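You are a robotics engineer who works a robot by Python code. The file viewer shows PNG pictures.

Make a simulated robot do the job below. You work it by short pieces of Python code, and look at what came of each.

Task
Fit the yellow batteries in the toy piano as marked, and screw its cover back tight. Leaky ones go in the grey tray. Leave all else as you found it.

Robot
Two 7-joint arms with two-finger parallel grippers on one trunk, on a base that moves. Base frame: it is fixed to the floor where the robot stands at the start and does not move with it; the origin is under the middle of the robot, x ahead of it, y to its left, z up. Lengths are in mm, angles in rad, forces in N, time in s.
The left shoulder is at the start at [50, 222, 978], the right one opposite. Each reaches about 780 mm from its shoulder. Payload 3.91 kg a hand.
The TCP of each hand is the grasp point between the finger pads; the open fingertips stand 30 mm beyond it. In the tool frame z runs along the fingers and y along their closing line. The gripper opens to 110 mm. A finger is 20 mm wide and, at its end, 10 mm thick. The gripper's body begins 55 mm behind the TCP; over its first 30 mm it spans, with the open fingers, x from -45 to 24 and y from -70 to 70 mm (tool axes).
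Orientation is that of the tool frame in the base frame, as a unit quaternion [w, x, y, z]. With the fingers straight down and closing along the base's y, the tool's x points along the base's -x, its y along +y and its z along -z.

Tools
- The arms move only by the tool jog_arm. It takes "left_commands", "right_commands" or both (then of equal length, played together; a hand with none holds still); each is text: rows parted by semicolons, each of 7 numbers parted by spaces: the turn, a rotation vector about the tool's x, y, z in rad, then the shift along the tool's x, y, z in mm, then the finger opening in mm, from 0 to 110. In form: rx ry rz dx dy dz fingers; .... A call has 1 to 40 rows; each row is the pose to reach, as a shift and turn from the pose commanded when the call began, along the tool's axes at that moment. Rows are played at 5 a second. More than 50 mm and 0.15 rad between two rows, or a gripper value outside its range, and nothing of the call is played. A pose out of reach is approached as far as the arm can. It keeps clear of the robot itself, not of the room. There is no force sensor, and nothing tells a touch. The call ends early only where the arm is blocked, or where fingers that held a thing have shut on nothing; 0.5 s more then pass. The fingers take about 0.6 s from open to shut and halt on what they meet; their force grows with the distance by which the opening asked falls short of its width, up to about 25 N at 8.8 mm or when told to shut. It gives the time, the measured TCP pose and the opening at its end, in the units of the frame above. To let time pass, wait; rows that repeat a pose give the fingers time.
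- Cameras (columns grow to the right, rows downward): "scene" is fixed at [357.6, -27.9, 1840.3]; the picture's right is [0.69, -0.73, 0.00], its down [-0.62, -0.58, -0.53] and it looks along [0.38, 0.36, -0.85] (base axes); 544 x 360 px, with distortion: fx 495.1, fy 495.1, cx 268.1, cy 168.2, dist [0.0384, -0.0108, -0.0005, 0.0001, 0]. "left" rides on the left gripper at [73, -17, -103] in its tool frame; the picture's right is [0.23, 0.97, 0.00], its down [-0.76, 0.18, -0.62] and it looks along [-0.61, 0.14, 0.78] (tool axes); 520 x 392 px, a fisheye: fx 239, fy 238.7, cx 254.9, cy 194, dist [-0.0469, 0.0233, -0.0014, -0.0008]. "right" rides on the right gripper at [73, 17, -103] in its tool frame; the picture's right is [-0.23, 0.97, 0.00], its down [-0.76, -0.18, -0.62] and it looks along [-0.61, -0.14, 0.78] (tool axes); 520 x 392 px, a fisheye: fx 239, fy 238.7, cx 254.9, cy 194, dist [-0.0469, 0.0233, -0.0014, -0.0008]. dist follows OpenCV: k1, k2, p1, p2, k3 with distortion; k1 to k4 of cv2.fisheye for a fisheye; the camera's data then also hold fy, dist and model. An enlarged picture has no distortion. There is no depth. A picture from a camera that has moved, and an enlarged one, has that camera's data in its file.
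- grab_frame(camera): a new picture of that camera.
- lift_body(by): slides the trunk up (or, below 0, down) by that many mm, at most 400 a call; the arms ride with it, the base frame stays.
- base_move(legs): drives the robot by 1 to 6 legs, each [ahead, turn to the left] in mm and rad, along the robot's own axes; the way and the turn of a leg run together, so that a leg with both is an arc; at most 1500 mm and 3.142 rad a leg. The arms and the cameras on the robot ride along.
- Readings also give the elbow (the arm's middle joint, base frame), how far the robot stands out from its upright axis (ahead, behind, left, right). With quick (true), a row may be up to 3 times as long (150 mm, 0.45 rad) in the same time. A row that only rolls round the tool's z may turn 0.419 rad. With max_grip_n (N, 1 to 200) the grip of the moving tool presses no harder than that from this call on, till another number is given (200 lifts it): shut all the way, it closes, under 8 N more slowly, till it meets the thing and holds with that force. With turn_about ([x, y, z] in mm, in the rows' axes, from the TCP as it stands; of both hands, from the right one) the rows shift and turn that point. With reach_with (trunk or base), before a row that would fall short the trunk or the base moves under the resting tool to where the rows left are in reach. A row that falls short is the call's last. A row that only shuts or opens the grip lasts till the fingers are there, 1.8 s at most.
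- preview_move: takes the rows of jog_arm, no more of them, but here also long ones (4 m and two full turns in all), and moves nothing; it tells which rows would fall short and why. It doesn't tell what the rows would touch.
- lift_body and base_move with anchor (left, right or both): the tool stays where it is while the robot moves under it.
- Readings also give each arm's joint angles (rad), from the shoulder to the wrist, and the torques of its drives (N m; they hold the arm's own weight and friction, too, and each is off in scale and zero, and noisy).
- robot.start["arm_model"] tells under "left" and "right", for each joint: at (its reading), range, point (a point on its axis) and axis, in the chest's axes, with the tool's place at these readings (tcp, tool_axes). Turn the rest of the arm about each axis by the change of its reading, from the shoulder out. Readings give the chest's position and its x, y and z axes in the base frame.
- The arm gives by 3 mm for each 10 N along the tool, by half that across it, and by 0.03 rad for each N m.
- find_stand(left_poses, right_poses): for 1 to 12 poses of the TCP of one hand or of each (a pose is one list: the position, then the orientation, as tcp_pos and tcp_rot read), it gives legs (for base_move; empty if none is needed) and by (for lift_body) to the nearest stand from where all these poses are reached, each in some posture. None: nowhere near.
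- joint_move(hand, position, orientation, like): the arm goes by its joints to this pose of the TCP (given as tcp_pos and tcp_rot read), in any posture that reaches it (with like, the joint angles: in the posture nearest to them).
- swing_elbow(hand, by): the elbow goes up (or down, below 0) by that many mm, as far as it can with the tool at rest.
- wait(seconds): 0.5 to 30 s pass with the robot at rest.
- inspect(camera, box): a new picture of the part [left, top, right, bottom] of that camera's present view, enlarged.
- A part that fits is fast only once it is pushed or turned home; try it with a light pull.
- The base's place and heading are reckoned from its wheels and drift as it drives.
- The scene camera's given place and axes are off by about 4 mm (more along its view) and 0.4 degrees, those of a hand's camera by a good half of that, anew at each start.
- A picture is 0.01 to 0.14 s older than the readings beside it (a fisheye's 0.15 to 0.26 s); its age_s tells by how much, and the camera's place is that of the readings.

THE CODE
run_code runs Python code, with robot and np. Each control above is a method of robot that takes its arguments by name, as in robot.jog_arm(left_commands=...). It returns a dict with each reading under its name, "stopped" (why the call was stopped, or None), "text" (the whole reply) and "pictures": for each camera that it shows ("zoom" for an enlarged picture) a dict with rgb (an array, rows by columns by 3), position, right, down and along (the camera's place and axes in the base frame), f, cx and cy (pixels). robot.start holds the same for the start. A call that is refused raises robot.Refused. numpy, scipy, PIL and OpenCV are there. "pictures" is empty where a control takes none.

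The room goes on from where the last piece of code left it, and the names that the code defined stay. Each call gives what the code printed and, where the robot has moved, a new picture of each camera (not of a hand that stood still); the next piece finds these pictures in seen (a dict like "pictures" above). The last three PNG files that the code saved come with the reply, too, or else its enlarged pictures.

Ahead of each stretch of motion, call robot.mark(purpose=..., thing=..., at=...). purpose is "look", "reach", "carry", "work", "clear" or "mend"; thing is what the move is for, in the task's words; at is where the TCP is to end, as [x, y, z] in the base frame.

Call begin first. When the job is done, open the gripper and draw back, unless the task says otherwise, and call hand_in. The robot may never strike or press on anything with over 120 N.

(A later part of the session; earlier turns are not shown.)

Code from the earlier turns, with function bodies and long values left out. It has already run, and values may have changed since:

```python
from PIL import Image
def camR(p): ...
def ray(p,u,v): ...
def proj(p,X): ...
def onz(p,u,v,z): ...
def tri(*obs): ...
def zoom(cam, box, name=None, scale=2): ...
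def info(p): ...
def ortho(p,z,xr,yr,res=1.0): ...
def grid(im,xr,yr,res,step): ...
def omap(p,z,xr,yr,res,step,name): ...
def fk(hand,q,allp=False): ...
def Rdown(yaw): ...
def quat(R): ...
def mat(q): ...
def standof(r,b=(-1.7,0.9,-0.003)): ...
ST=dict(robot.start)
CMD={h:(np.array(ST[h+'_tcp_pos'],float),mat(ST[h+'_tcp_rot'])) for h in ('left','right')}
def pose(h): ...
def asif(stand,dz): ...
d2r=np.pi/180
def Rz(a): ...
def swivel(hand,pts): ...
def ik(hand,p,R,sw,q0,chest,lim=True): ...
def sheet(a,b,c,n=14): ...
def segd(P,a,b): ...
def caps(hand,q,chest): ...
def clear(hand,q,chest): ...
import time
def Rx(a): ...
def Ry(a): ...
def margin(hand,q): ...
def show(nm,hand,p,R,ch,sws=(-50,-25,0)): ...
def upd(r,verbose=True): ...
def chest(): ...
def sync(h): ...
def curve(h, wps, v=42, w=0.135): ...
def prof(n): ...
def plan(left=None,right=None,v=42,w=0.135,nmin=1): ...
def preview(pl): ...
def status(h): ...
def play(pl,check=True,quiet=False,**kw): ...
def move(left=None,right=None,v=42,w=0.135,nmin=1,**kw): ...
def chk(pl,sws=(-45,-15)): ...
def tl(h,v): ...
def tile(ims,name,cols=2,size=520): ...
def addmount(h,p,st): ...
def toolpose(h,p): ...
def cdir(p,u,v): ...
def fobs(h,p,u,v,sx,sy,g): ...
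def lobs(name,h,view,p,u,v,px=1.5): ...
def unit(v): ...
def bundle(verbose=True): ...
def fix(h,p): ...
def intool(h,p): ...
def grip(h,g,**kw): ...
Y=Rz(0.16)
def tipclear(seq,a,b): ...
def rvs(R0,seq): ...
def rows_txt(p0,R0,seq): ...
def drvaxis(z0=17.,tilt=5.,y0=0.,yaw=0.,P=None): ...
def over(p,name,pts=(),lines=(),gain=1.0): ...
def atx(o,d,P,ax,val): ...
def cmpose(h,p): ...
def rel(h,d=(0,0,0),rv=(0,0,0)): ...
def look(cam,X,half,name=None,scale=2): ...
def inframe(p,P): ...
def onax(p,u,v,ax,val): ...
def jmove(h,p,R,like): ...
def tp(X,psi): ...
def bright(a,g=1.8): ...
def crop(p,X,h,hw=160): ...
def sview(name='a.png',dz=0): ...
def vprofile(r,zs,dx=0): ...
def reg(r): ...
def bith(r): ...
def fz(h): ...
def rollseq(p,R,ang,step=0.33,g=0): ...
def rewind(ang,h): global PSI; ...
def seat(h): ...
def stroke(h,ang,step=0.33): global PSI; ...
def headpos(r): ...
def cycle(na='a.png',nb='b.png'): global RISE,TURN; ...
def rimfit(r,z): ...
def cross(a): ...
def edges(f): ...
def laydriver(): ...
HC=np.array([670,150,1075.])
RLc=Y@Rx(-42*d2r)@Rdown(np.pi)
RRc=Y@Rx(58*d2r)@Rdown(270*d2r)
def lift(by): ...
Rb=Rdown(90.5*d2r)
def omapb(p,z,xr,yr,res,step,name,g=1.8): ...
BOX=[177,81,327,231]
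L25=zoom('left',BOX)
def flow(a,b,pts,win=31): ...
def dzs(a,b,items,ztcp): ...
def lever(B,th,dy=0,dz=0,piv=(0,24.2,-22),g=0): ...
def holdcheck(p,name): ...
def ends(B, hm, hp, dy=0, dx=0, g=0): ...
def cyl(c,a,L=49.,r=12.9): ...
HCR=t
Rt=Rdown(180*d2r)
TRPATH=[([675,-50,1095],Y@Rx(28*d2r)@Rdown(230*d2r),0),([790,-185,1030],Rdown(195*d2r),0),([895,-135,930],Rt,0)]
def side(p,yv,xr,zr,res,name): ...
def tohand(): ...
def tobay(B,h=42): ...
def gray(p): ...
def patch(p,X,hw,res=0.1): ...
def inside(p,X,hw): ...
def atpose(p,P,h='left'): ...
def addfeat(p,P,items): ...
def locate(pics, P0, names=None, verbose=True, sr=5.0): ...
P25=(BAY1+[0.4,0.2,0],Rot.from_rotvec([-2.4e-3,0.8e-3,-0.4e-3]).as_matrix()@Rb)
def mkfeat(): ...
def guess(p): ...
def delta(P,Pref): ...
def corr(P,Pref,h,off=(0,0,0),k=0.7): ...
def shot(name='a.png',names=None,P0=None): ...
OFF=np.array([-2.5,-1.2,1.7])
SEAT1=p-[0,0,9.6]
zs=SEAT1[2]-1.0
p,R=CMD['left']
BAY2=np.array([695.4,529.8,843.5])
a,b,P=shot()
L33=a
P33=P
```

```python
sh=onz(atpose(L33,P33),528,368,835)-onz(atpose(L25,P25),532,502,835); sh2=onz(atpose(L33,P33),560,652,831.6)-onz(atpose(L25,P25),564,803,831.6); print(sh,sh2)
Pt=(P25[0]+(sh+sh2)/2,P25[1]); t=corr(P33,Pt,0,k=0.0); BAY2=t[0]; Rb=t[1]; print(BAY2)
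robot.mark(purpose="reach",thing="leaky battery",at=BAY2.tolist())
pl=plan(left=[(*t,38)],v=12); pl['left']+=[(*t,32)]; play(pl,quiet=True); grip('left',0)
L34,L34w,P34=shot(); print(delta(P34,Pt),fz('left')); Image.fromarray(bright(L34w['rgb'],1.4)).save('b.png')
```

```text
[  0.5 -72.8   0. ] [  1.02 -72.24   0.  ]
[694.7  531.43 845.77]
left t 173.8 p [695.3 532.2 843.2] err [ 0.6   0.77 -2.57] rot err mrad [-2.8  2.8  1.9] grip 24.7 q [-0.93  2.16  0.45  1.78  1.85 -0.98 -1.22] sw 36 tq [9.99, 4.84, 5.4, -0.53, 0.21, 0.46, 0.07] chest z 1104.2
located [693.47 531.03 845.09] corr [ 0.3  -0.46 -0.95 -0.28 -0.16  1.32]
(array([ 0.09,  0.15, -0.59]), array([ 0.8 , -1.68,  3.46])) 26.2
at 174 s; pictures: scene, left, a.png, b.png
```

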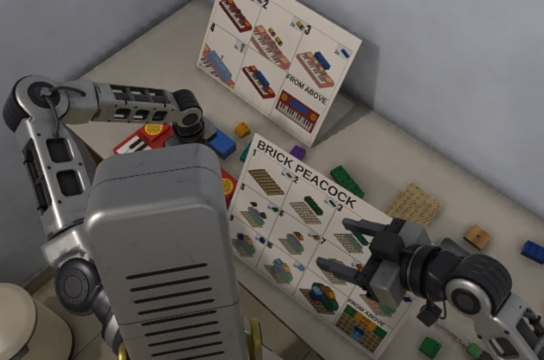

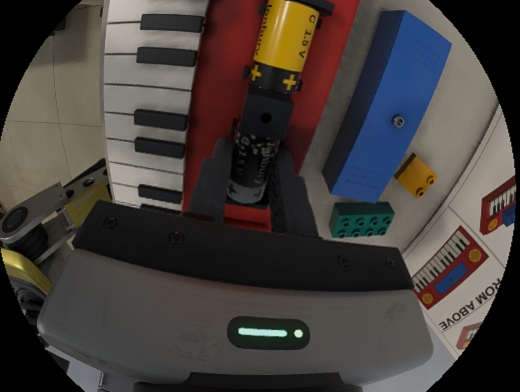

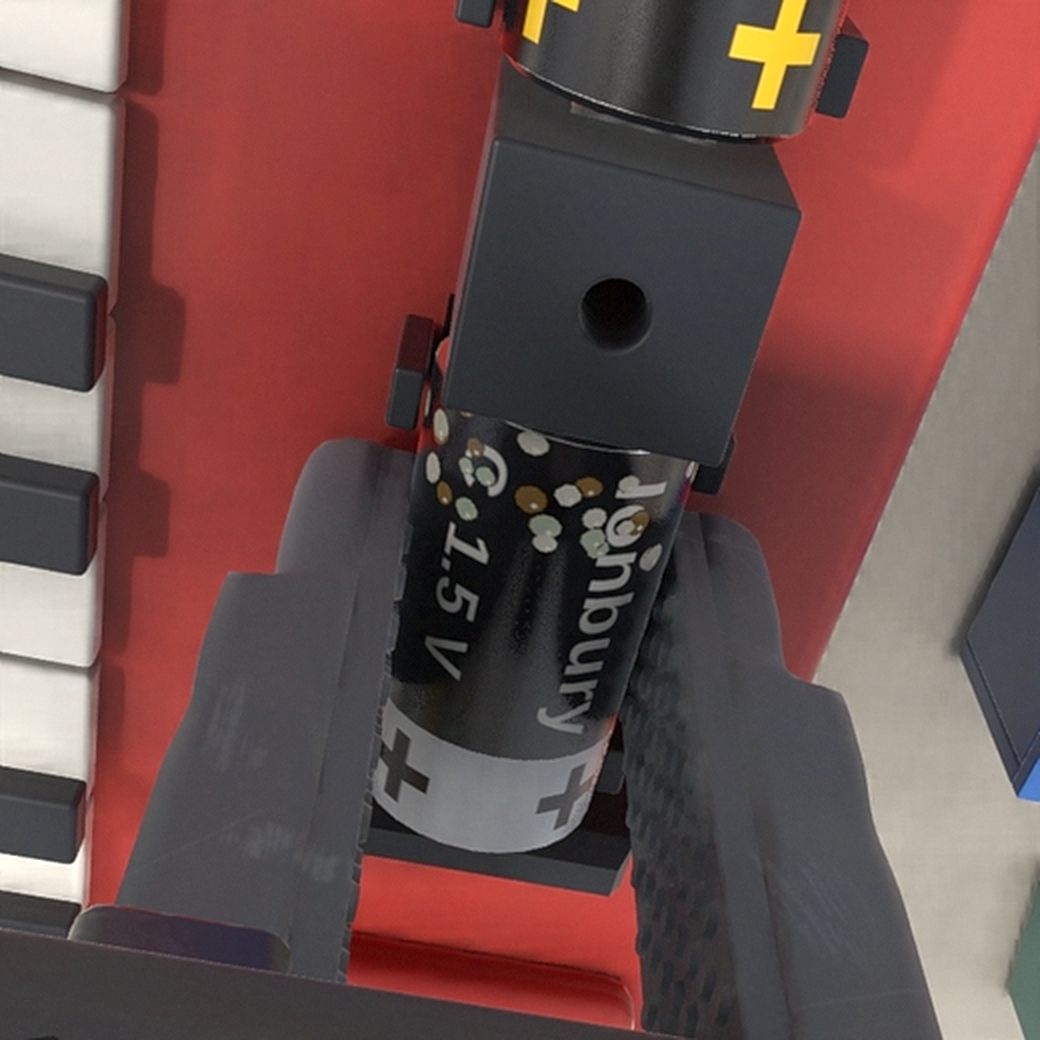

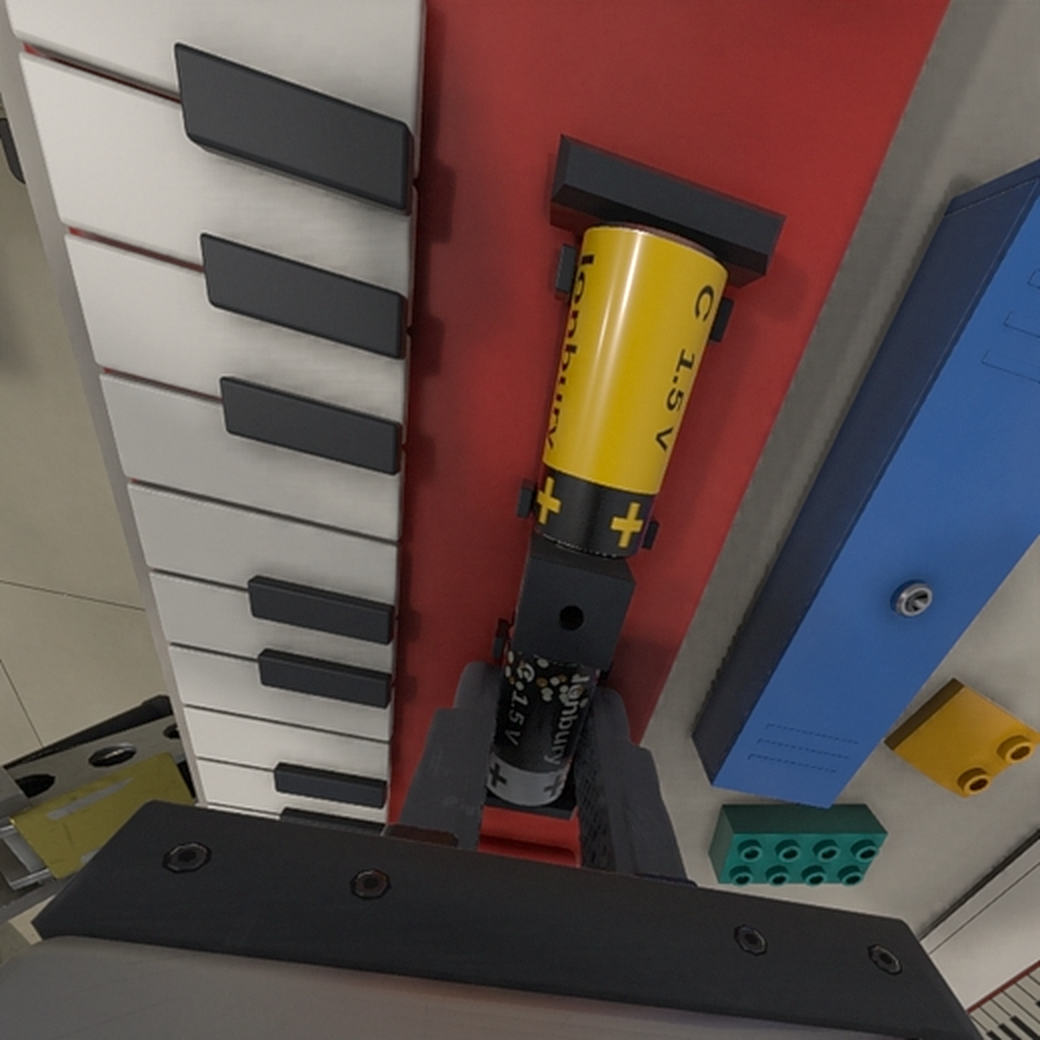

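```python
addfeat(L34,P34,[('b_hole',(616,314),837.2),('b_p0',(500,143),837.2),('b_p1',(797,212),837.2),('b_wk0',(120,95),813),('b_wk1',(92,667),813)])
addfeat(L34w,P34,[('b_wk%d'%(i+2),uv,813) for i,uv in enumerate([(72,230),(106,372),(134,482),(156,573),(175,645),(188,708),(386,741)])]+[('b_wall',(566,140),821),('b_wall2',(782,218),821)])
robot.mark(purpose="work",thing="leaky battery",at=ends(BAY2,12,8)[0].tolist())
play({'left':[ends(BAY2,*a) for a in ((1.5,2),(3,4.5),(3.5,6.5),(3.5,8),(5,8.5),(7,8.5),(9.5,8.5),(12,8.5))]})
a,b,P=shot(); print(delta(P,P34),fz('left'))
```

```text
left t 175.9 p [697.3 530.4 855.4] err [ 2.6   0.54 -0.57] rot err mrad [ 2.1 -0.1  3.3] grip 24.7 q [-0.88  2.2   0.42  1.83  1.78 -0.99 -1.12] sw 37 tq [9.58, 5.41, 4.89, -1.55, -0.01, -0.19, 0.01] chest z 1104.3
located [693.75 529.39 851.53] corr [  0.29   0.77  -5.52 -12.15  23.37   1.45]
(array([-0.28,  1.63, -6.44]), array([-65.11, -19.39,   0.29])) 25.7
at 176 s; pictures: scene, left, a.png
```

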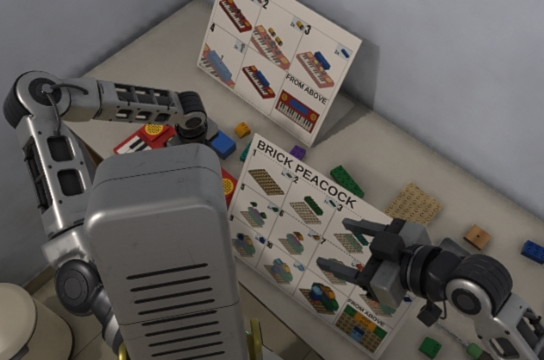

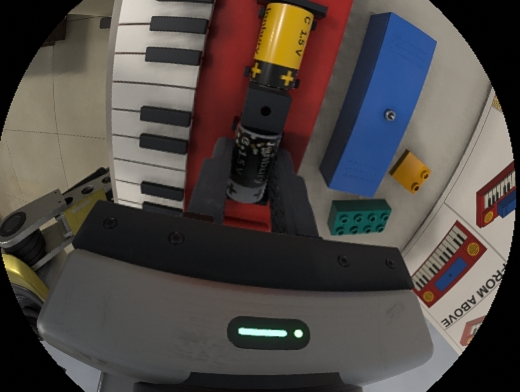

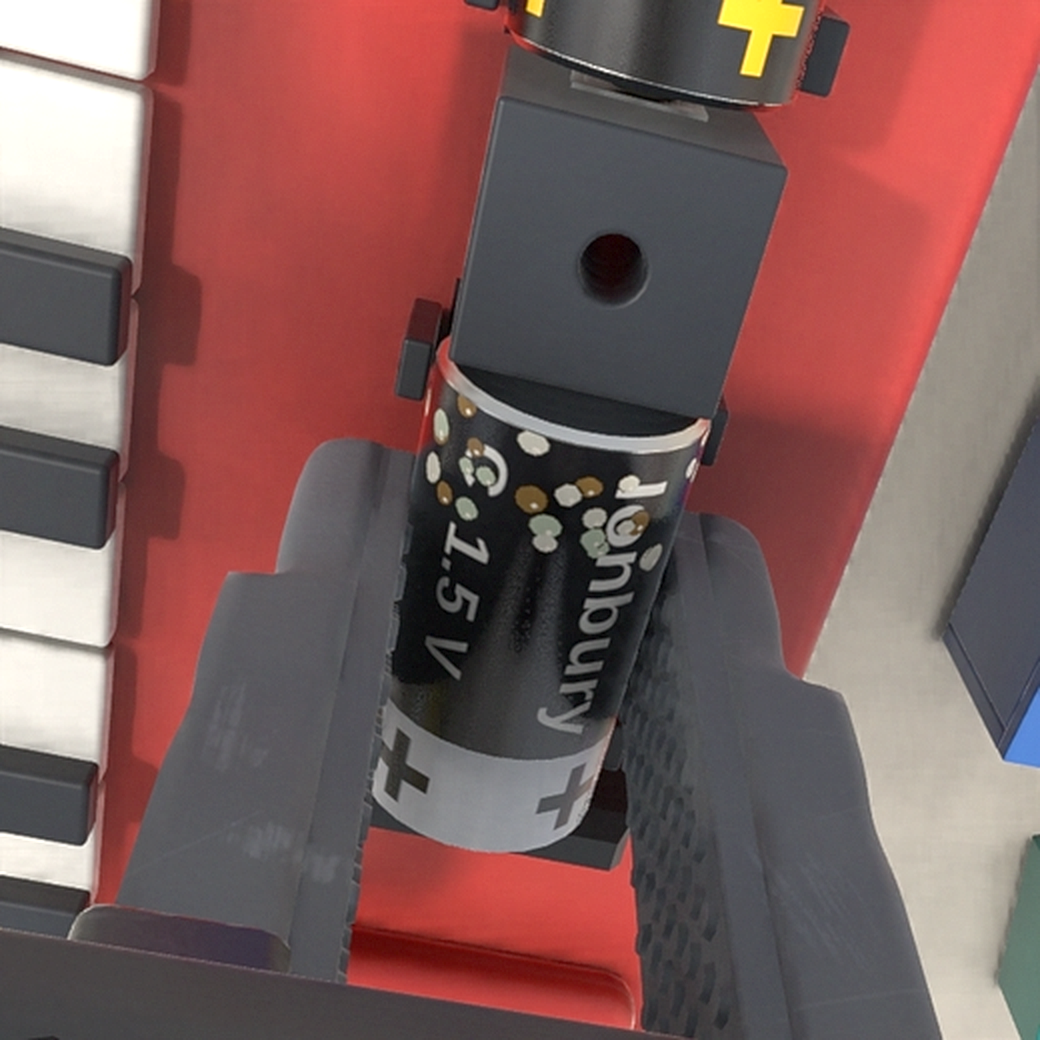

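```python
a=zoom('left',BOX); b=zoom('left',[100,10,400,240]); g=guess(a); cmpose('left',a)
P=locate([a,b],(g[0]+OFF,g[1])); print(delta(P,P34))
Image.fromarray(bright(a['rgb'],1.8)).save('a.png'); r=look('right',[650,430,800],22,'b.png')
```

```text
left cam [-0.06 -0.62 -0.66] [ 3.1 -3.5  2.9] read [ 2.6   0.54 -0.57] [ 2.1 -0.1  3.3] fk [1.81 0.45 0.74] [ 3.4 -3.7  2.3]
wk1:0.92/0.09 wk4:0.94/0.08 wk5:0.97/0.08 hole:0.83/0.06 b_hole:0.92/0.06 b_p0:0.74/2.00 b_p1:0.86/0.55 b_wk0:0.92/0.06 b_wk1:0.96/0.05 b_wk2:0.98/0.05 b_wk3:0.98/0.04 b_wk4:0.99/0.03 b_wk5:0.99/0.05 b_wk6:0.98/0.08 b_wk7:0.98/0.03 b_wk8:0.89/0.12 b_wall:0.91/0.15 b_wall2:0.89/0.17
located [693.74 529.36 851.53] corr [  0.27   0.74  -5.53 -11.71  23.24   1.32]
(array([-0.26,  1.67, -6.44]), array([-65.55, -19.26,   0.42]))
at 176 s; pictures: a.png, b.png
```

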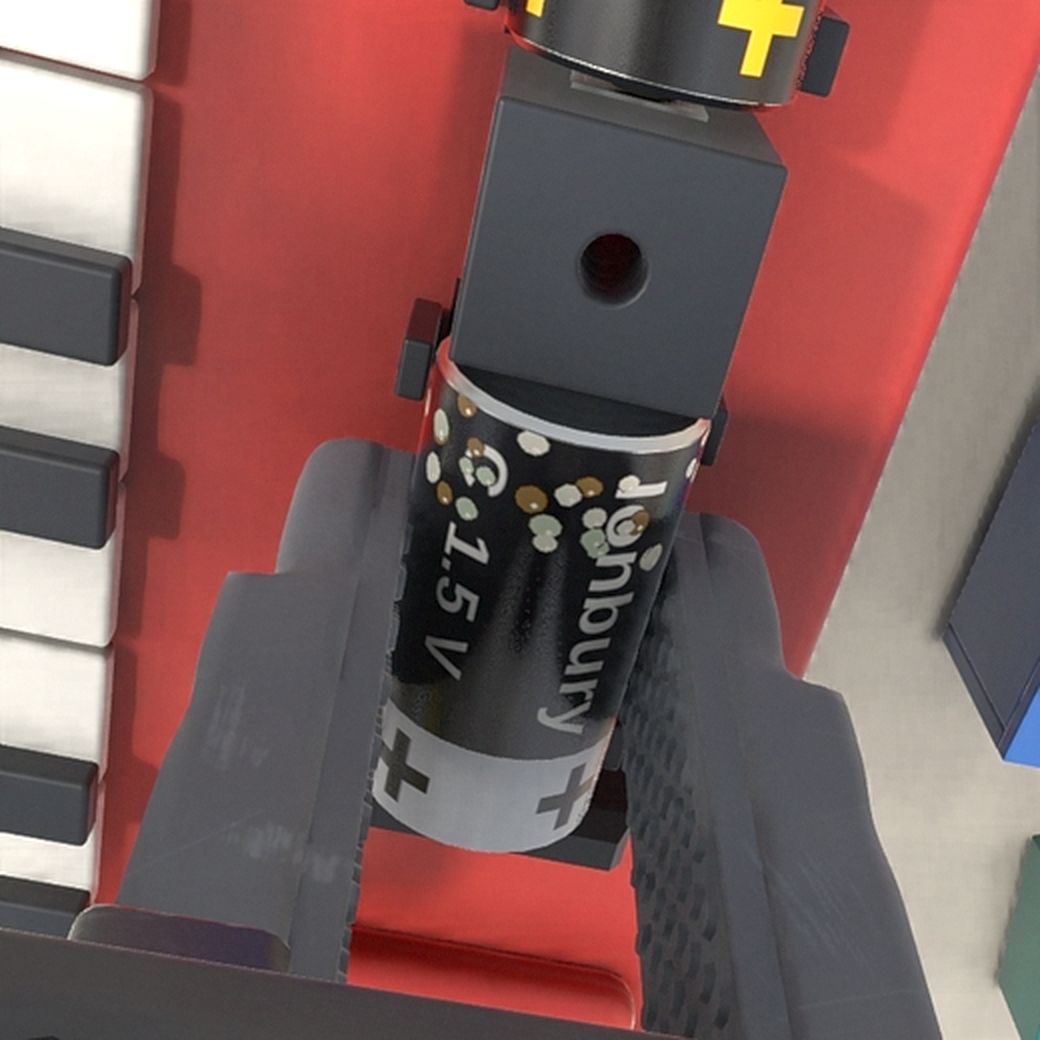

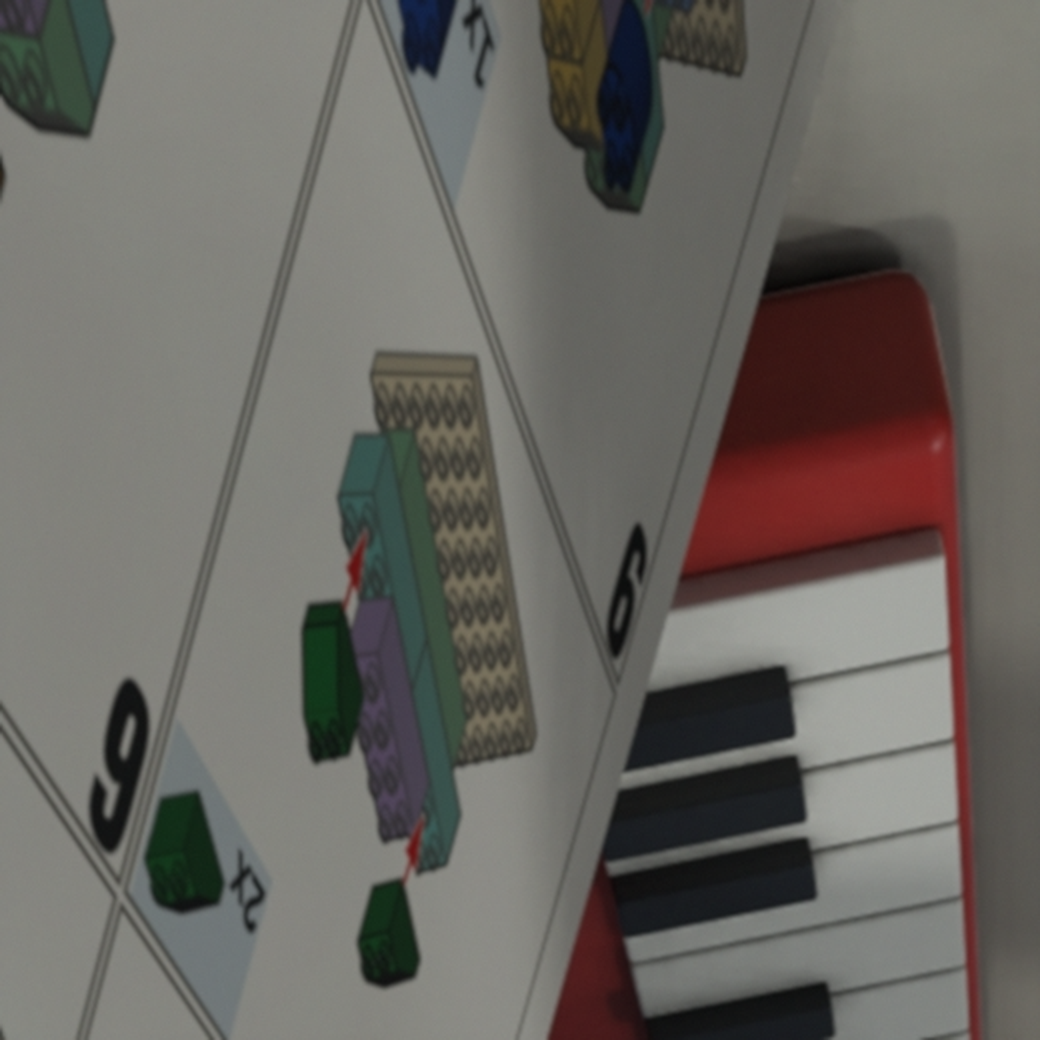

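```python
robot.mark(purpose="work",thing="leaky battery",at=ends(BAY2,10,14)[0].tolist())
play({'left':[ends(BAY2,*a) for a in ((11,9),(9.5,10),(9,11.5),(9,13),(10,14))]})
a,b,P=shot(); print(delta(P,P34),fz('left'))
```

```text
left t 177.3 p [696.8 532.6 856.1] err [ 2.1  -0.62 -1.6 ] rot err mrad [1.1 1.4 0.4] grip 24.7 q [-0.91  2.1   0.48  1.75  1.93 -1.02 -1.31] sw 33 tq [10.01, 4.7, 4.79, -0.71, 0.01, -0.06, 0.1] chest z 1104.2
located [692.78 532.59 856.25] corr [-0.96  1.05 -2.06 -1.34 -1.32  2.21]
(array([  0.69,  -1.56, -11.16]), array([79.94,  3.49,  0.07])) 25.0
at 177 s; pictures: scene, left, a.png
```

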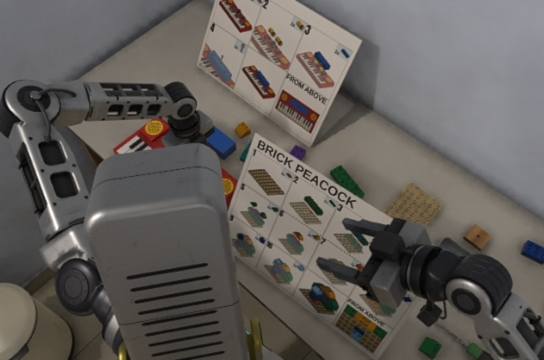

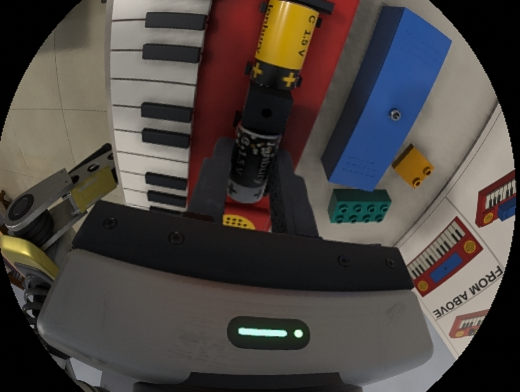

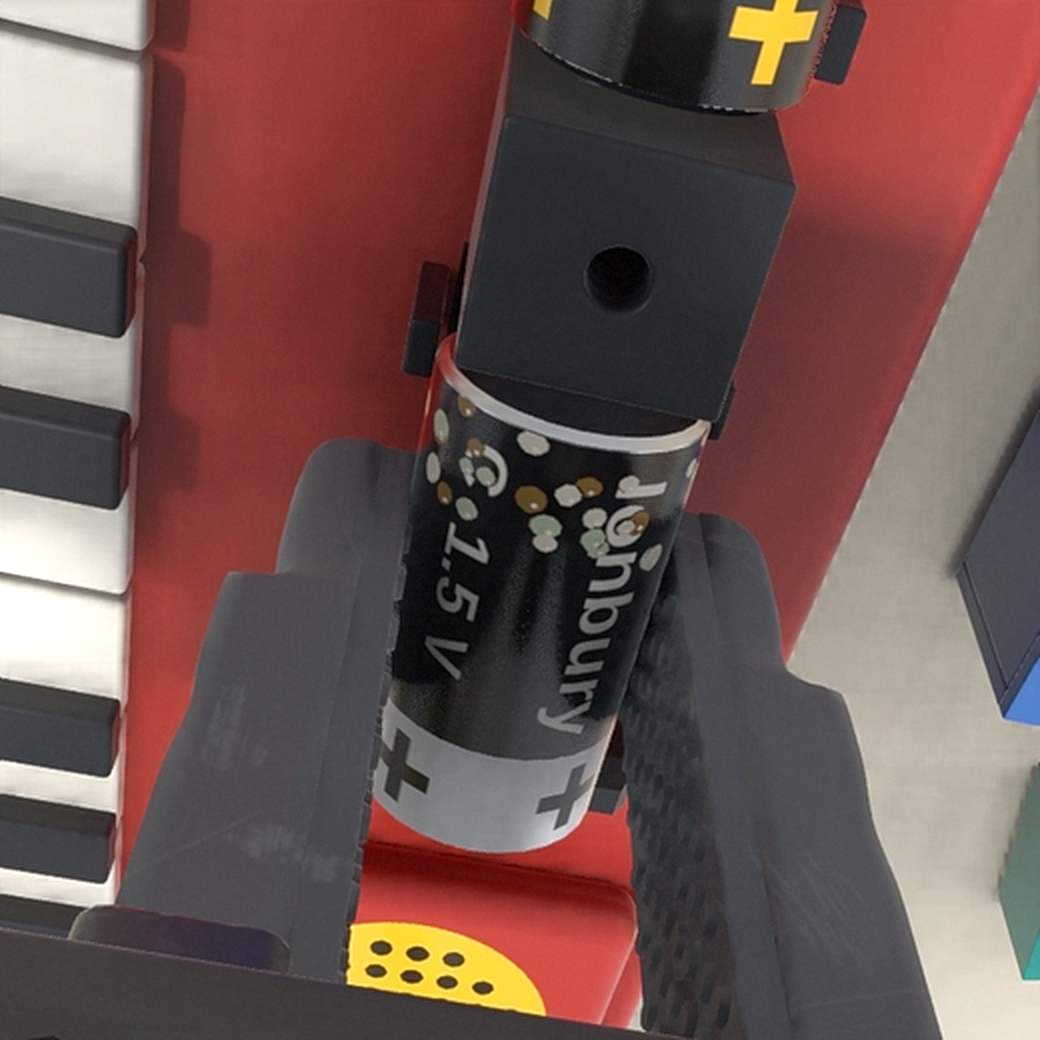

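```python
robot.mark(purpose="carry",thing="leaky battery",at=(HC-22*RLc[:,2]).tolist())
play({'left':[ends(BAY2,*a) for a in ((12,15),(15,16.5),(18,18.5))]})
a,b,P=shot(); d=delta(P,P34); print(d,fz('left'))
assert d[0][2]<-15.5
move(left=[(BAY2+[0,-1,36],Rb,0),(BAY2+[-38,-12,72],Rdown(97*d2r),0)],v=22); time.sleep(0.4)
L35=look('left',[695,545,815],66); Image.fromarray(bright(L35['rgb'],2.0)).save('a.png')
pl=plan(left=[([615,440,1030],Y@Rx(-10*d2r)@Rdown(130*d2r),0),([645,260,1110],Y@Rx(-35*d2r)@Rdown(170*d2r),0),(HC-22*RLc[:,2],RLc,0)]); chk(pl,(20,))
```

```text
left t 178.4 p [696.9 532.5 862.6] err [ 2.2   0.85 -1.42] rot err mrad [-2.5  1.4  1.9] grip 24.7 q [-0.87  2.14  0.45  1.79  1.87 -1.02 -1.23] sw 34 tq [9.09, 4.81, 4.82, -0.92, -0.03, 0.07, 0.08] chest z 1104.2
located [693.35 531.03 863.96] corr [-1.22  0.33 -0.95 -0.39 -0.81  1.42]
(array([  0.13,  -0.01, -18.87]), array([9.66, 3.28, 0.57])) 23.8
left t 180.0 p [657.9 518.8 916. ] err [ 1.2  -0.63 -1.77] rot err mrad [ 1.5 -1.3 -4.7] grip 24.7 q [-0.58  2.02  0.37  1.98  1.83 -1.19 -1.03] sw 26 tq [7.63, 7.41, 5.24, -1.32, 0.12, -0.1, 0.02] chest z 1104.2
left rows 17 sw 20 clear (73, 'fing', 'card', 16) margin (0.14, 2, 16)
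every row is in reach
at 180 s; pictures: scene, left, a.png
```

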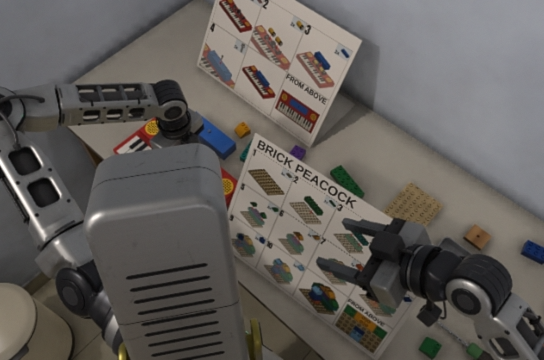

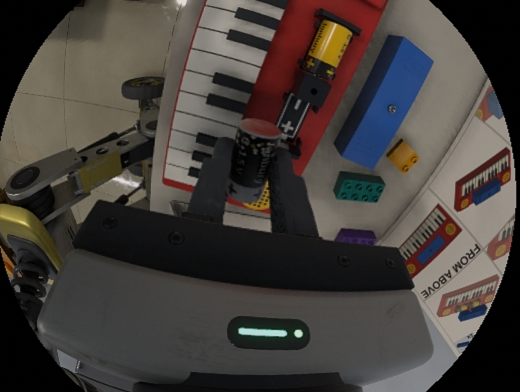

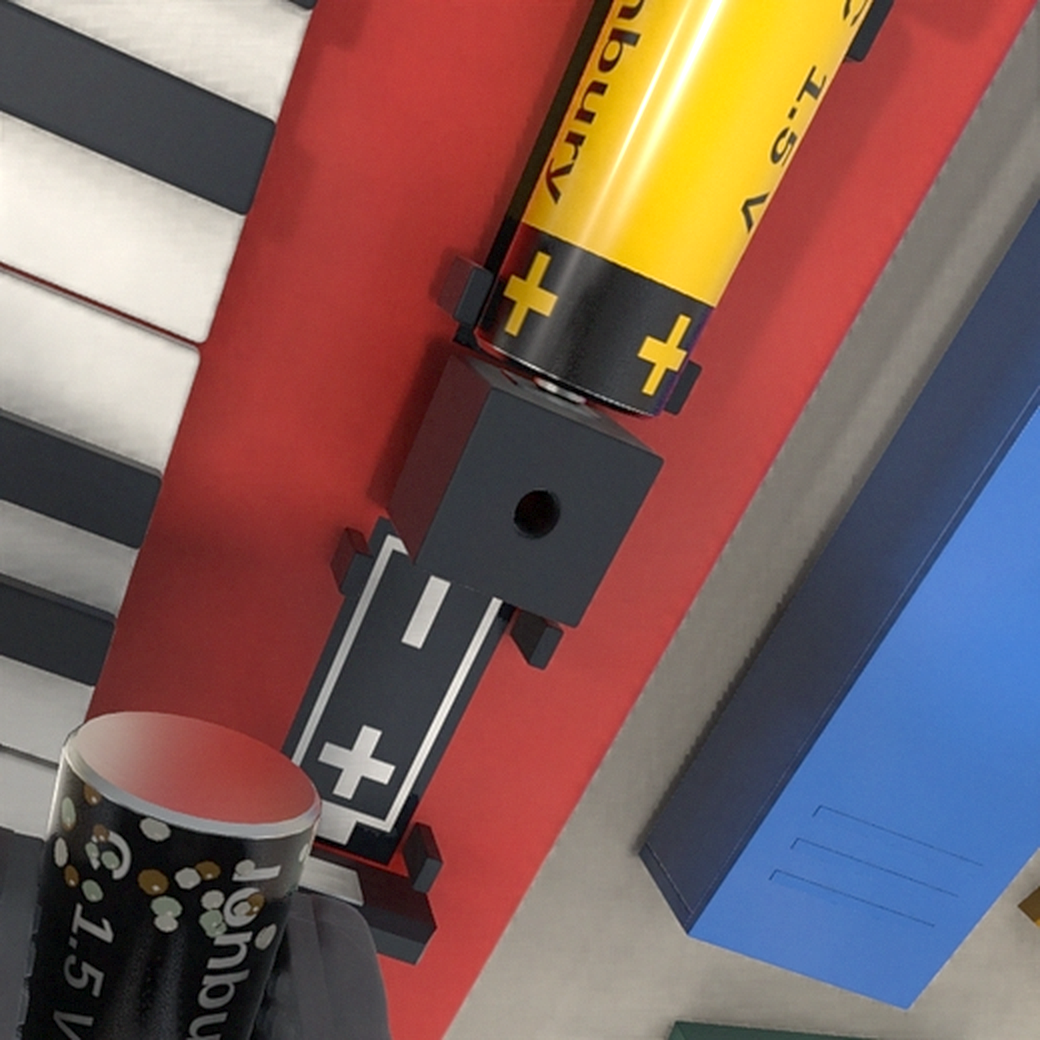

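```python
robot.mark(purpose="carry",thing="leaky battery",at=(HC-22*RLc[:,2]).tolist())
RPRE=(HCR[0]-48*RRc[:,2],RRc)
pl=plan(left=[([615,440,1030],Y@Rx(-10*d2r)@Rdown(130*d2r),0),([645,260,1110],Y@Rx(-35*d2r)@Rdown(170*d2r),0),(HC-22*RLc[:,2],RLc,0)],right=[(*RPRE,68)])
play(pl); time.sleep(0.4)
l=zoom('left',BOX); PL=toolpose('left',l); cw=PL[0]+PL[1]@[0,0,22.4]
r=look('right',cw,60); over(fix('right',r),'b.png',lines=cyl(cw,PL[1][:,0],L=47.5,r=12.6),gain=1.4)
PR=toolpose('right',r); cr_=PR[1].T@(cw-PR[0]); print('cell in R',cr_,PR[1].T@PL[1][:,0])
```

```text
left t 183.7 p [ 668.   164.5 1090.7] err [ 0.35 -0.03 -0.65] rot err mrad [2.4 1.7 0.3] grip 24.7 q [-0.79  2.45  1.17  2.12  2.47 -0.73  1.09] sw 26 tq [8.89, 0.08, 4.8, -2.6, 0.23, 0.76, 0.02] chest z 1103.5
right t 183.7 p [ 678.9   88.8 1110.8] err [-0.62 -2.23  0.53] rot err mrad [ 0.8 -2.1 -4.2] grip 66.3 q [ 1.71  1.09 -1.32  2.2   2.3  -0.91 -0.51] sw -7 tq [7.5, -0.08, 4.9, -1.23, 0.38, 0.68, -0.14] chest z 1103.5
cell in R [-1.28 -1.22 71.69] [ 0.    1.   -0.01]
at 184 s; pictures: scene, right, left, b.png
```

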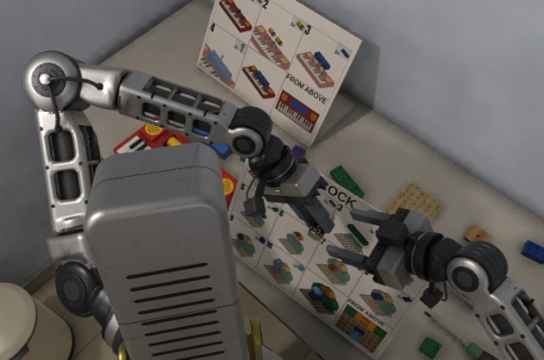

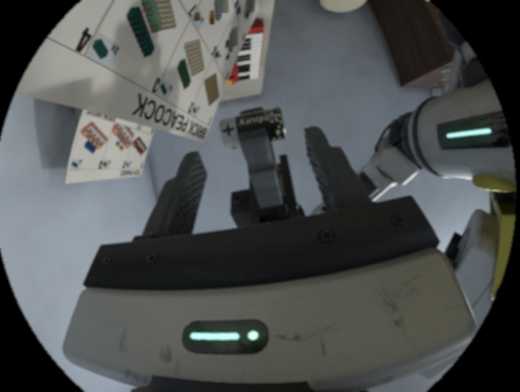

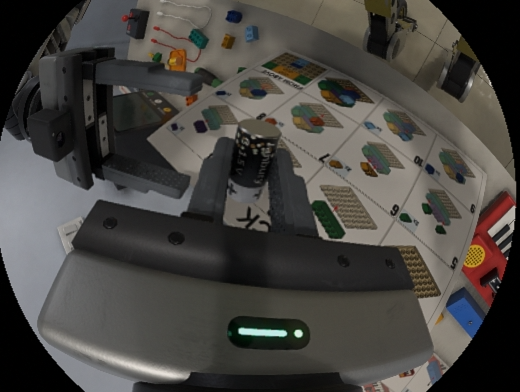

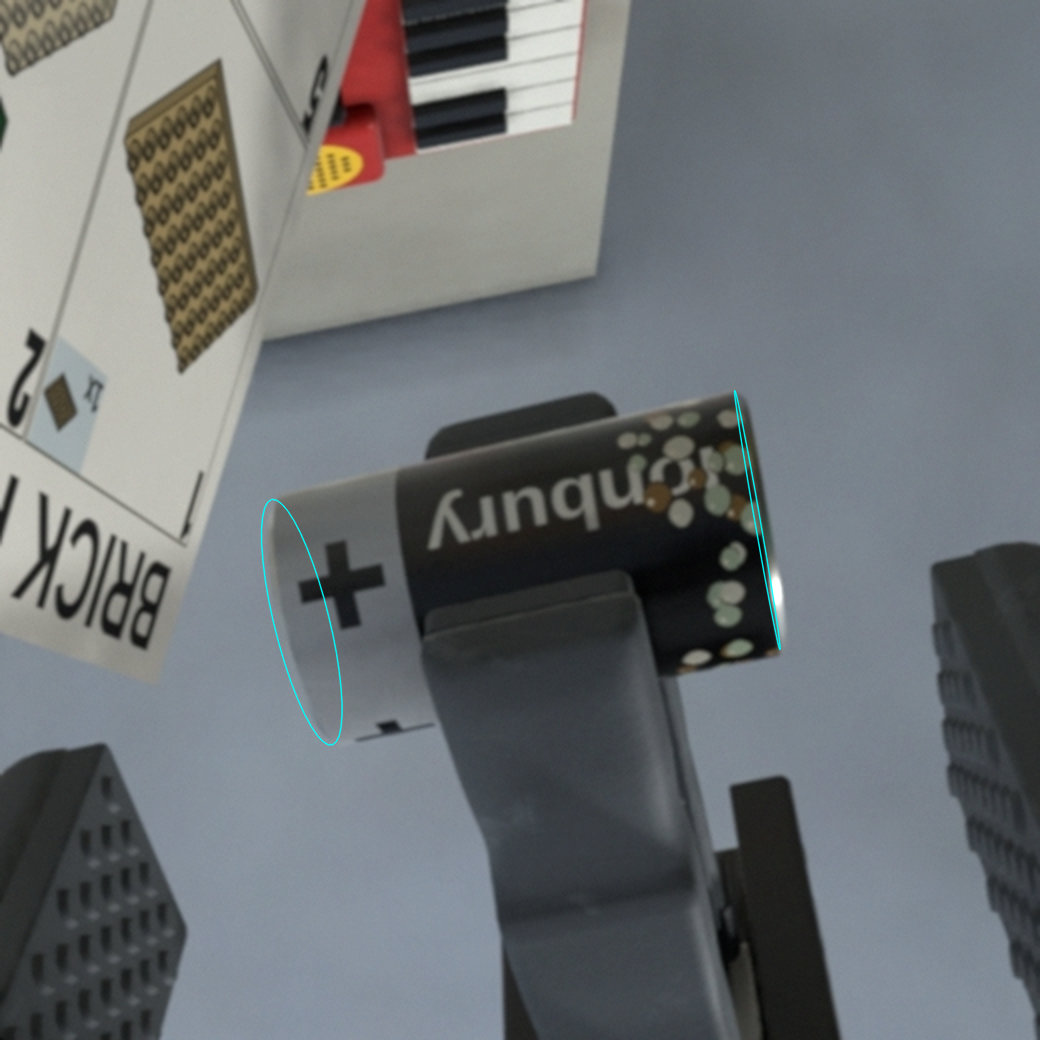

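```python
t=rel('right',(-1.2,-1.3,49.7)); HCR2=t
robot.mark(purpose="reach",thing="leaky battery",at=t[0].tolist())
pl=plan(right=[(*t,62)],v=22); pl['right']+=[(*t,56)]; play(pl,quiet=True); grip('right',0)
assert 45<ST['right_grip_width']<52
LWAIT=rel('left',(0,0,-50))
robot.mark(purpose="clear",thing="leaky battery",at=LWAIT[0].tolist())
grip('left',44,quiet=True); move(left=[(*LWAIT,44)],v=30)
TR2=np.array([889,-102,818.5])
pl=plan(right=TRPATH[:2]+[([870,-135,930],Rt,0),(TR2+[0,0,40],Rt,0)]); chk(pl,(0,15))
robot.mark(purpose="carry",thing="leaky battery",at=TR2.tolist())
play(pl); time.sleep(0.4)
r=look('right',[910,-90,790],90,'a.png'); print(fz('right')); s=look('scene',[915,-90,790],40,'c.png',1)
```

```text
right t 186.4 p [ 673.7  131.5 1086.5] err [-0.28 -1.97  1.55] rot err mrad [ 0.3 -4.  -6.9] grip 49.0 q [ 1.69  0.97 -1.38  2.23  2.13 -0.79 -0.39] sw -4 tq [8.98, -1.04, 5.42, -0.3, 0.69, 0.56, -0.17] chest z 1103.5
left t 187.9 p [ 662.7  198.9 1128.3] err [ 0.38  1.34 -0.21] rot err mrad [ 0.9 -2.9 -0.2] grip 44.6 q [-0.73  2.34  1.21  2.08  2.54 -0.9   1.03] sw 20 tq [7.72, 2.33, 4.79, -3.04, 0.31, 0.61, 0.12] chest z 1103.5
right rows 21 sw 0 clear (54, 'body', 'tv', 16) margin (0.11, 1, 9)
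right rows 21 sw 15 clear (54, 'body', 'tv', 16) margin (0.0, 1, 6)
every row is in reach
right t 192.4 p [ 888.4 -101.1  858.4] err [-0.6  0.9 -0.1] rot err mrad [ 2. -2.  4.] grip 49.0 q [ 1.57  0.86 -1.75  1.45  1.59 -1.39  0.74] sw 8 tq [12.39, 0.39, 6.16, 0.21, 0.04, 0.11, -0.05] chest z 1103.3
25.2
at 192 s; pictures: scene, right, left, a.png, c.png
```

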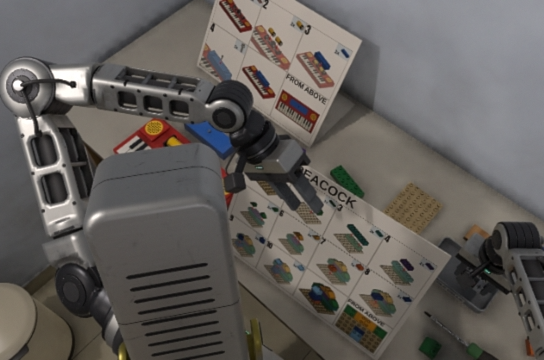

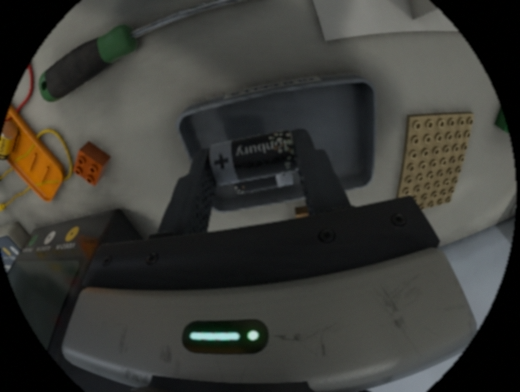

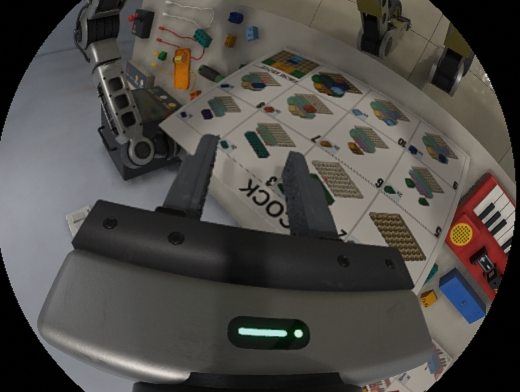

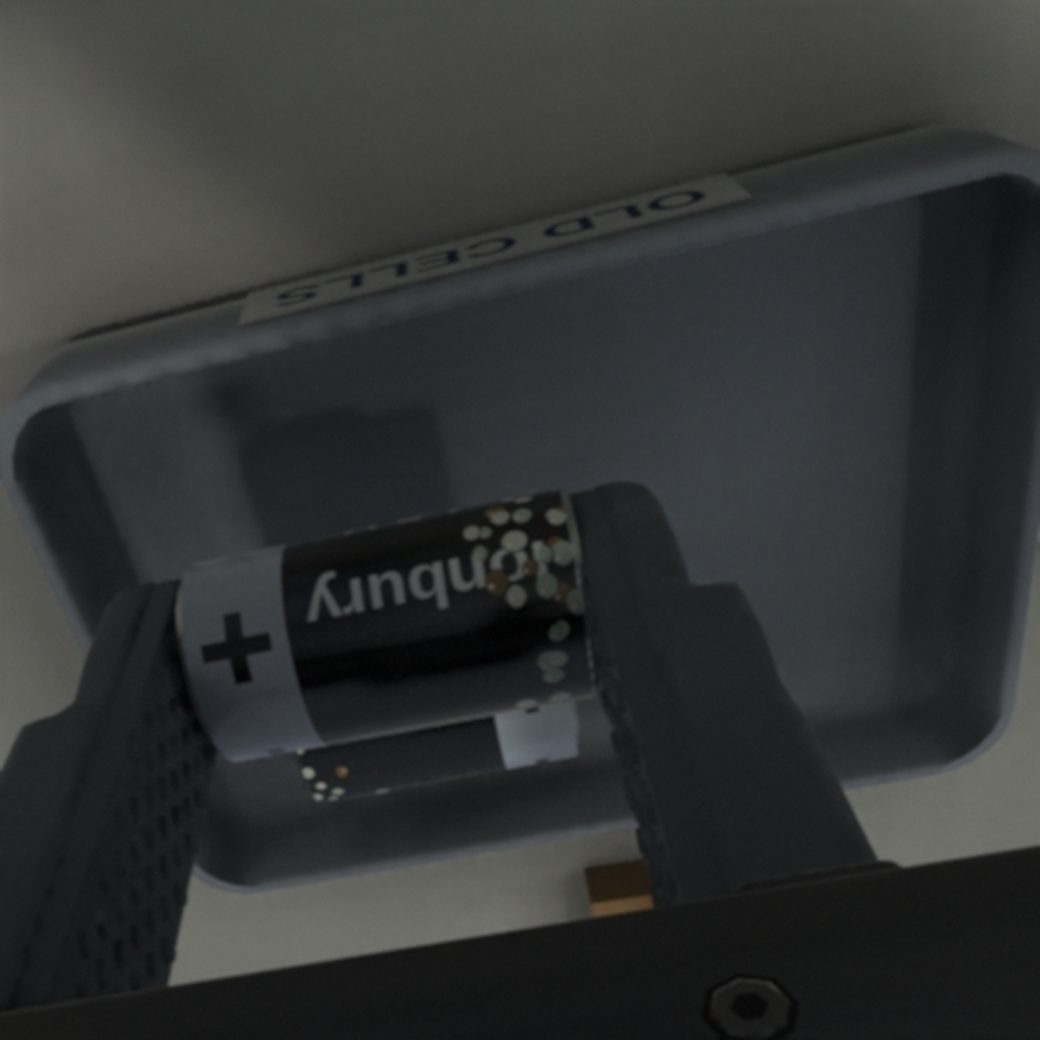

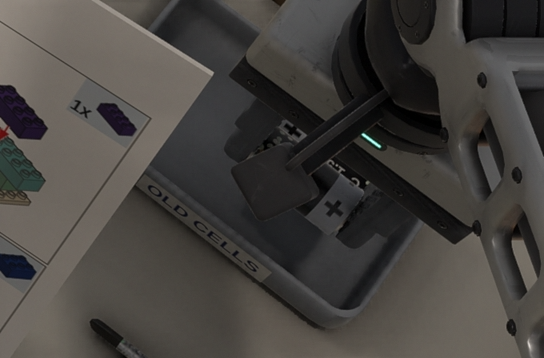

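```python
o,d=ray(fix('right',r),450,778); n=unit(np.cross([0,1,0],d)); n*=np.sign(n[2]); x1=o[0]+(-12.7-(795.5-o[2])*n[2])/n[0]; print('old cell 1 at x',x1); assert x1>920
robot.mark(purpose="carry",thing="leaky battery",at=TR2.tolist())
play({'right':[(TR2+[0,0,h],Rt,0) for h in (33,22,12,5,1,-0.7)]}); print(fz('right'))
robot.mark(purpose="clear",thing="leaky battery",at=(TR2+[0,0,50]).tolist())
grip('right',60,quiet=True)
CA=np.array([798.8,-398.6,795.5]); Rn=Rdown(200.7*d2r)@Ry(-0.12)
robot.mark(purpose="reach",thing="yellow battery",at=(CA-22*Rn[:,2]).tolist())
pl=plan(right=[(TR2+[0,0,38],Rt,62),([840,-180,885],Rdown(187*d2r)@Ry(-0.08),64),([800,-320,890],Rn,64),(CA-62*Rn[:,2],Rn,62)],v=36); chk(pl,(10,))
play(pl); time.sleep(0.4)
R36=look('right',CA,60); cmpose('right',R36); P36=toolpose('right',R36); ca=P36[1].T@(CA-P36[0]); print(ca)
over(intool('right',R36),'a.png',lines=cyl(ca+[0,0.8,0],[0,1,0],L=47.5,r=12.6),gain=1.5)
```

```text
old cell 1 at x 928.048730692768
right t 194.1 p [ 889.1 -102.2  818.4] err [ 0.1 -0.2  0.6] rot err mrad [ 2. -2.  4.] grip 49.0 q [ 1.49  0.84 -1.76  1.41  1.55 -1.31  0.73] sw 9 tq [11.54, 0.07, 5.6, 0.11, 0.12, 0.03, -0.04] chest z 1103.3
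23.5
right rows 13 sw 10 clear (51, 'body', 'tv', 4) margin (0.0, 3, 8)
every row is in reach
right t 197.7 p [ 792.5 -402.1  858. ] err [ 0.64 -0.88  0.95] rot err mrad [ 0.5  0.1 -0.7] grip 63.0 q [ 1.51  1.59 -1.7   1.45  1.64 -1.27 -0.35] sw 8 tq [4.91, 0.59, 5.81, -0.54, 0.05, 0.21, -0.13] chest z 1103.2
right cam [-1.24 -1.77  2.67] [-0.9 -1.8 -1. ] read [ 0.64 -0.88  0.95] [ 0.5  0.1 -0.7] fk [ 0.15 -0.72  0.76] [ 1.7 -2.4 -1. ]
[-1.36  1.32 64.86]
at 198 s; pictures: scene, right, a.png
```

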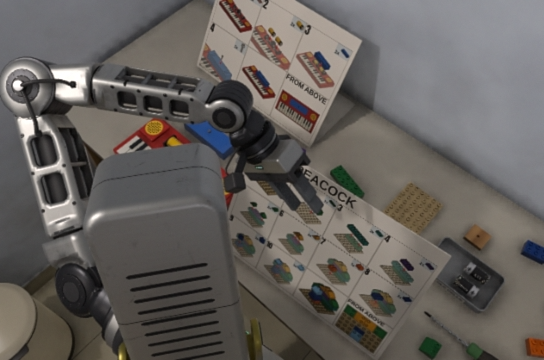

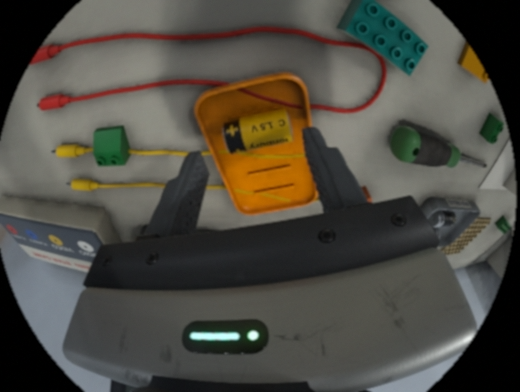

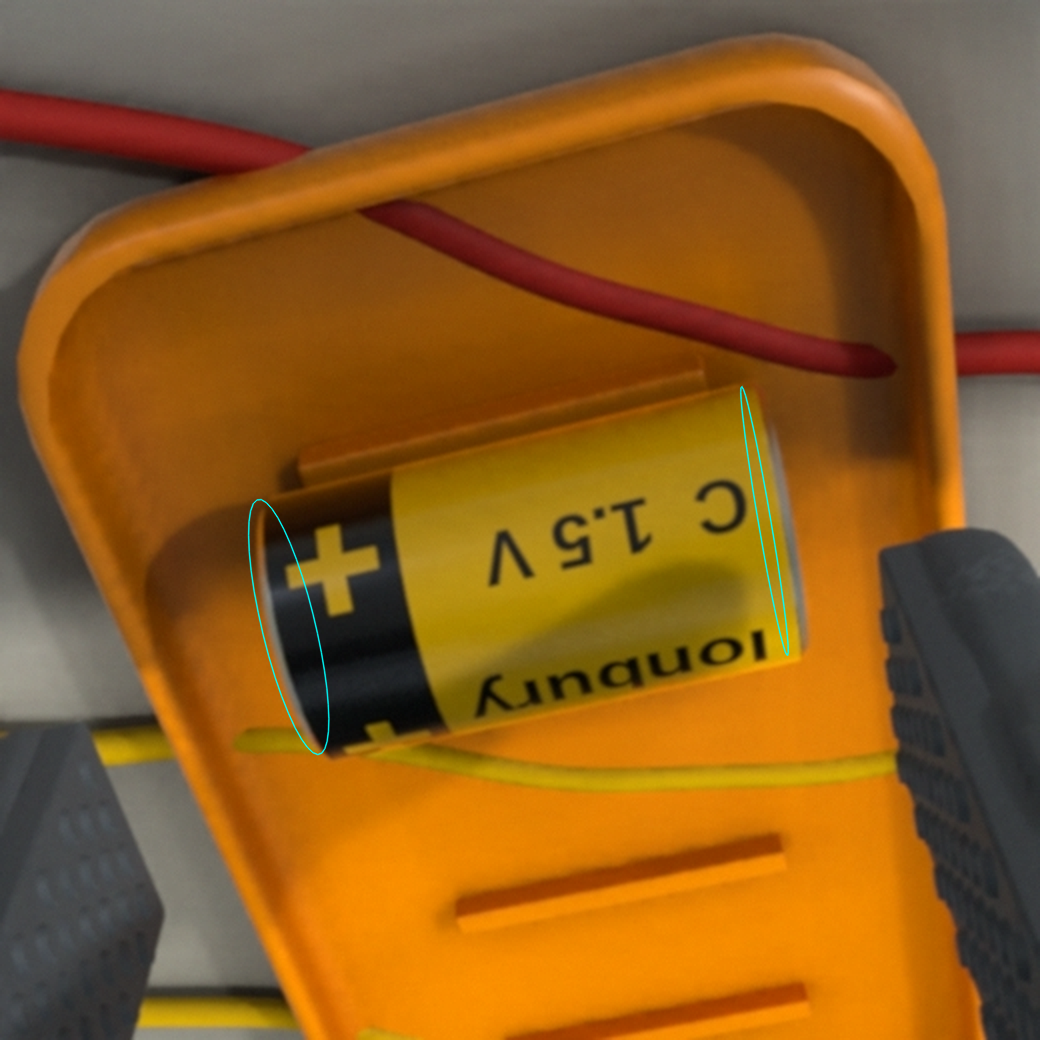

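```python
t1=rel('right',(-0.8,2.0,16)); t=rel('right',(-0.8,2.0,40.8))
robot.mark(purpose="reach",thing="yellow battery",at=t[0].tolist())
move(right=[(*t1,57),(*t,57)],v=14)
assert np.linalg.norm(pose('right')[0]-t[0])<2.5
grip('right',0); assert 46<ST['right_grip_width']<52
pl=tohand()
robot.mark(purpose="carry",thing="yellow battery",at=HCR[0].tolist())
play(pl); time.sleep(0.4)
r=look('right',tl('right',[0,0,22]),75); over(intool('right',r),'b.png',lines=cyl([0,0.8,22],[0,1,0],L=47.5,r=12.6),gain=1.4)
PR=toolpose('right',r); cw=PR[0]+PR[1]@[0,0.8,22]
l=look('left',cw,60); PL=toolpose('left',l); cl_=PL[1].T@(cw-PL[0]); al_=PL[1].T@PR[1][:,1]; print(cl_,al_*100)
over(intool('left',l),'a.png',lines=cyl(cl_,al_,L=47.5,r=12.6),gain=1.6)
```

```text
right t 199.1 p [ 798.  -397.9  817.3] err [ 1.54 -0.55  0.66] rot err mrad [ 0.7 -1.9  1.3] grip 57.0 q [ 1.43  1.54 -1.75  1.41  1.67 -1.14 -0.36] sw 14 tq [5.6, 1.49, 5.24, -0.47, 0.09, 0.17, -0.11] chest z 1103.3
right t 200.3 p [ 798.  -397.9  817.2] err [ 1.54 -0.55  0.56] rot err mrad [ 0.7 -1.9  1.3] grip 49.0 q [ 1.43  1.54 -1.75  1.41  1.67 -1.14 -0.36] sw 14 tq [5.63, 2.15, 5.47, -0.09, 0.12, 0.09, -0.11] chest z 1103.2
right t 204.5 p [ 672.6  130.  1085.4] err [-0.43 -1.21  0.56] rot err mrad [5.7 0.6 0.3] grip 49.0 q [ 1.6   0.96 -1.28  2.23  2.09 -0.83 -0.37] sw -8 tq [8.78, 0.21, 5.46, -1.08, 0.41, 0.83, -0.09] chest z 1103.6
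[ 2.53 -0.38 72.  ] [100.     0.15  -0.24]
at 205 s; pictures: scene, right, b.png, a.png
```

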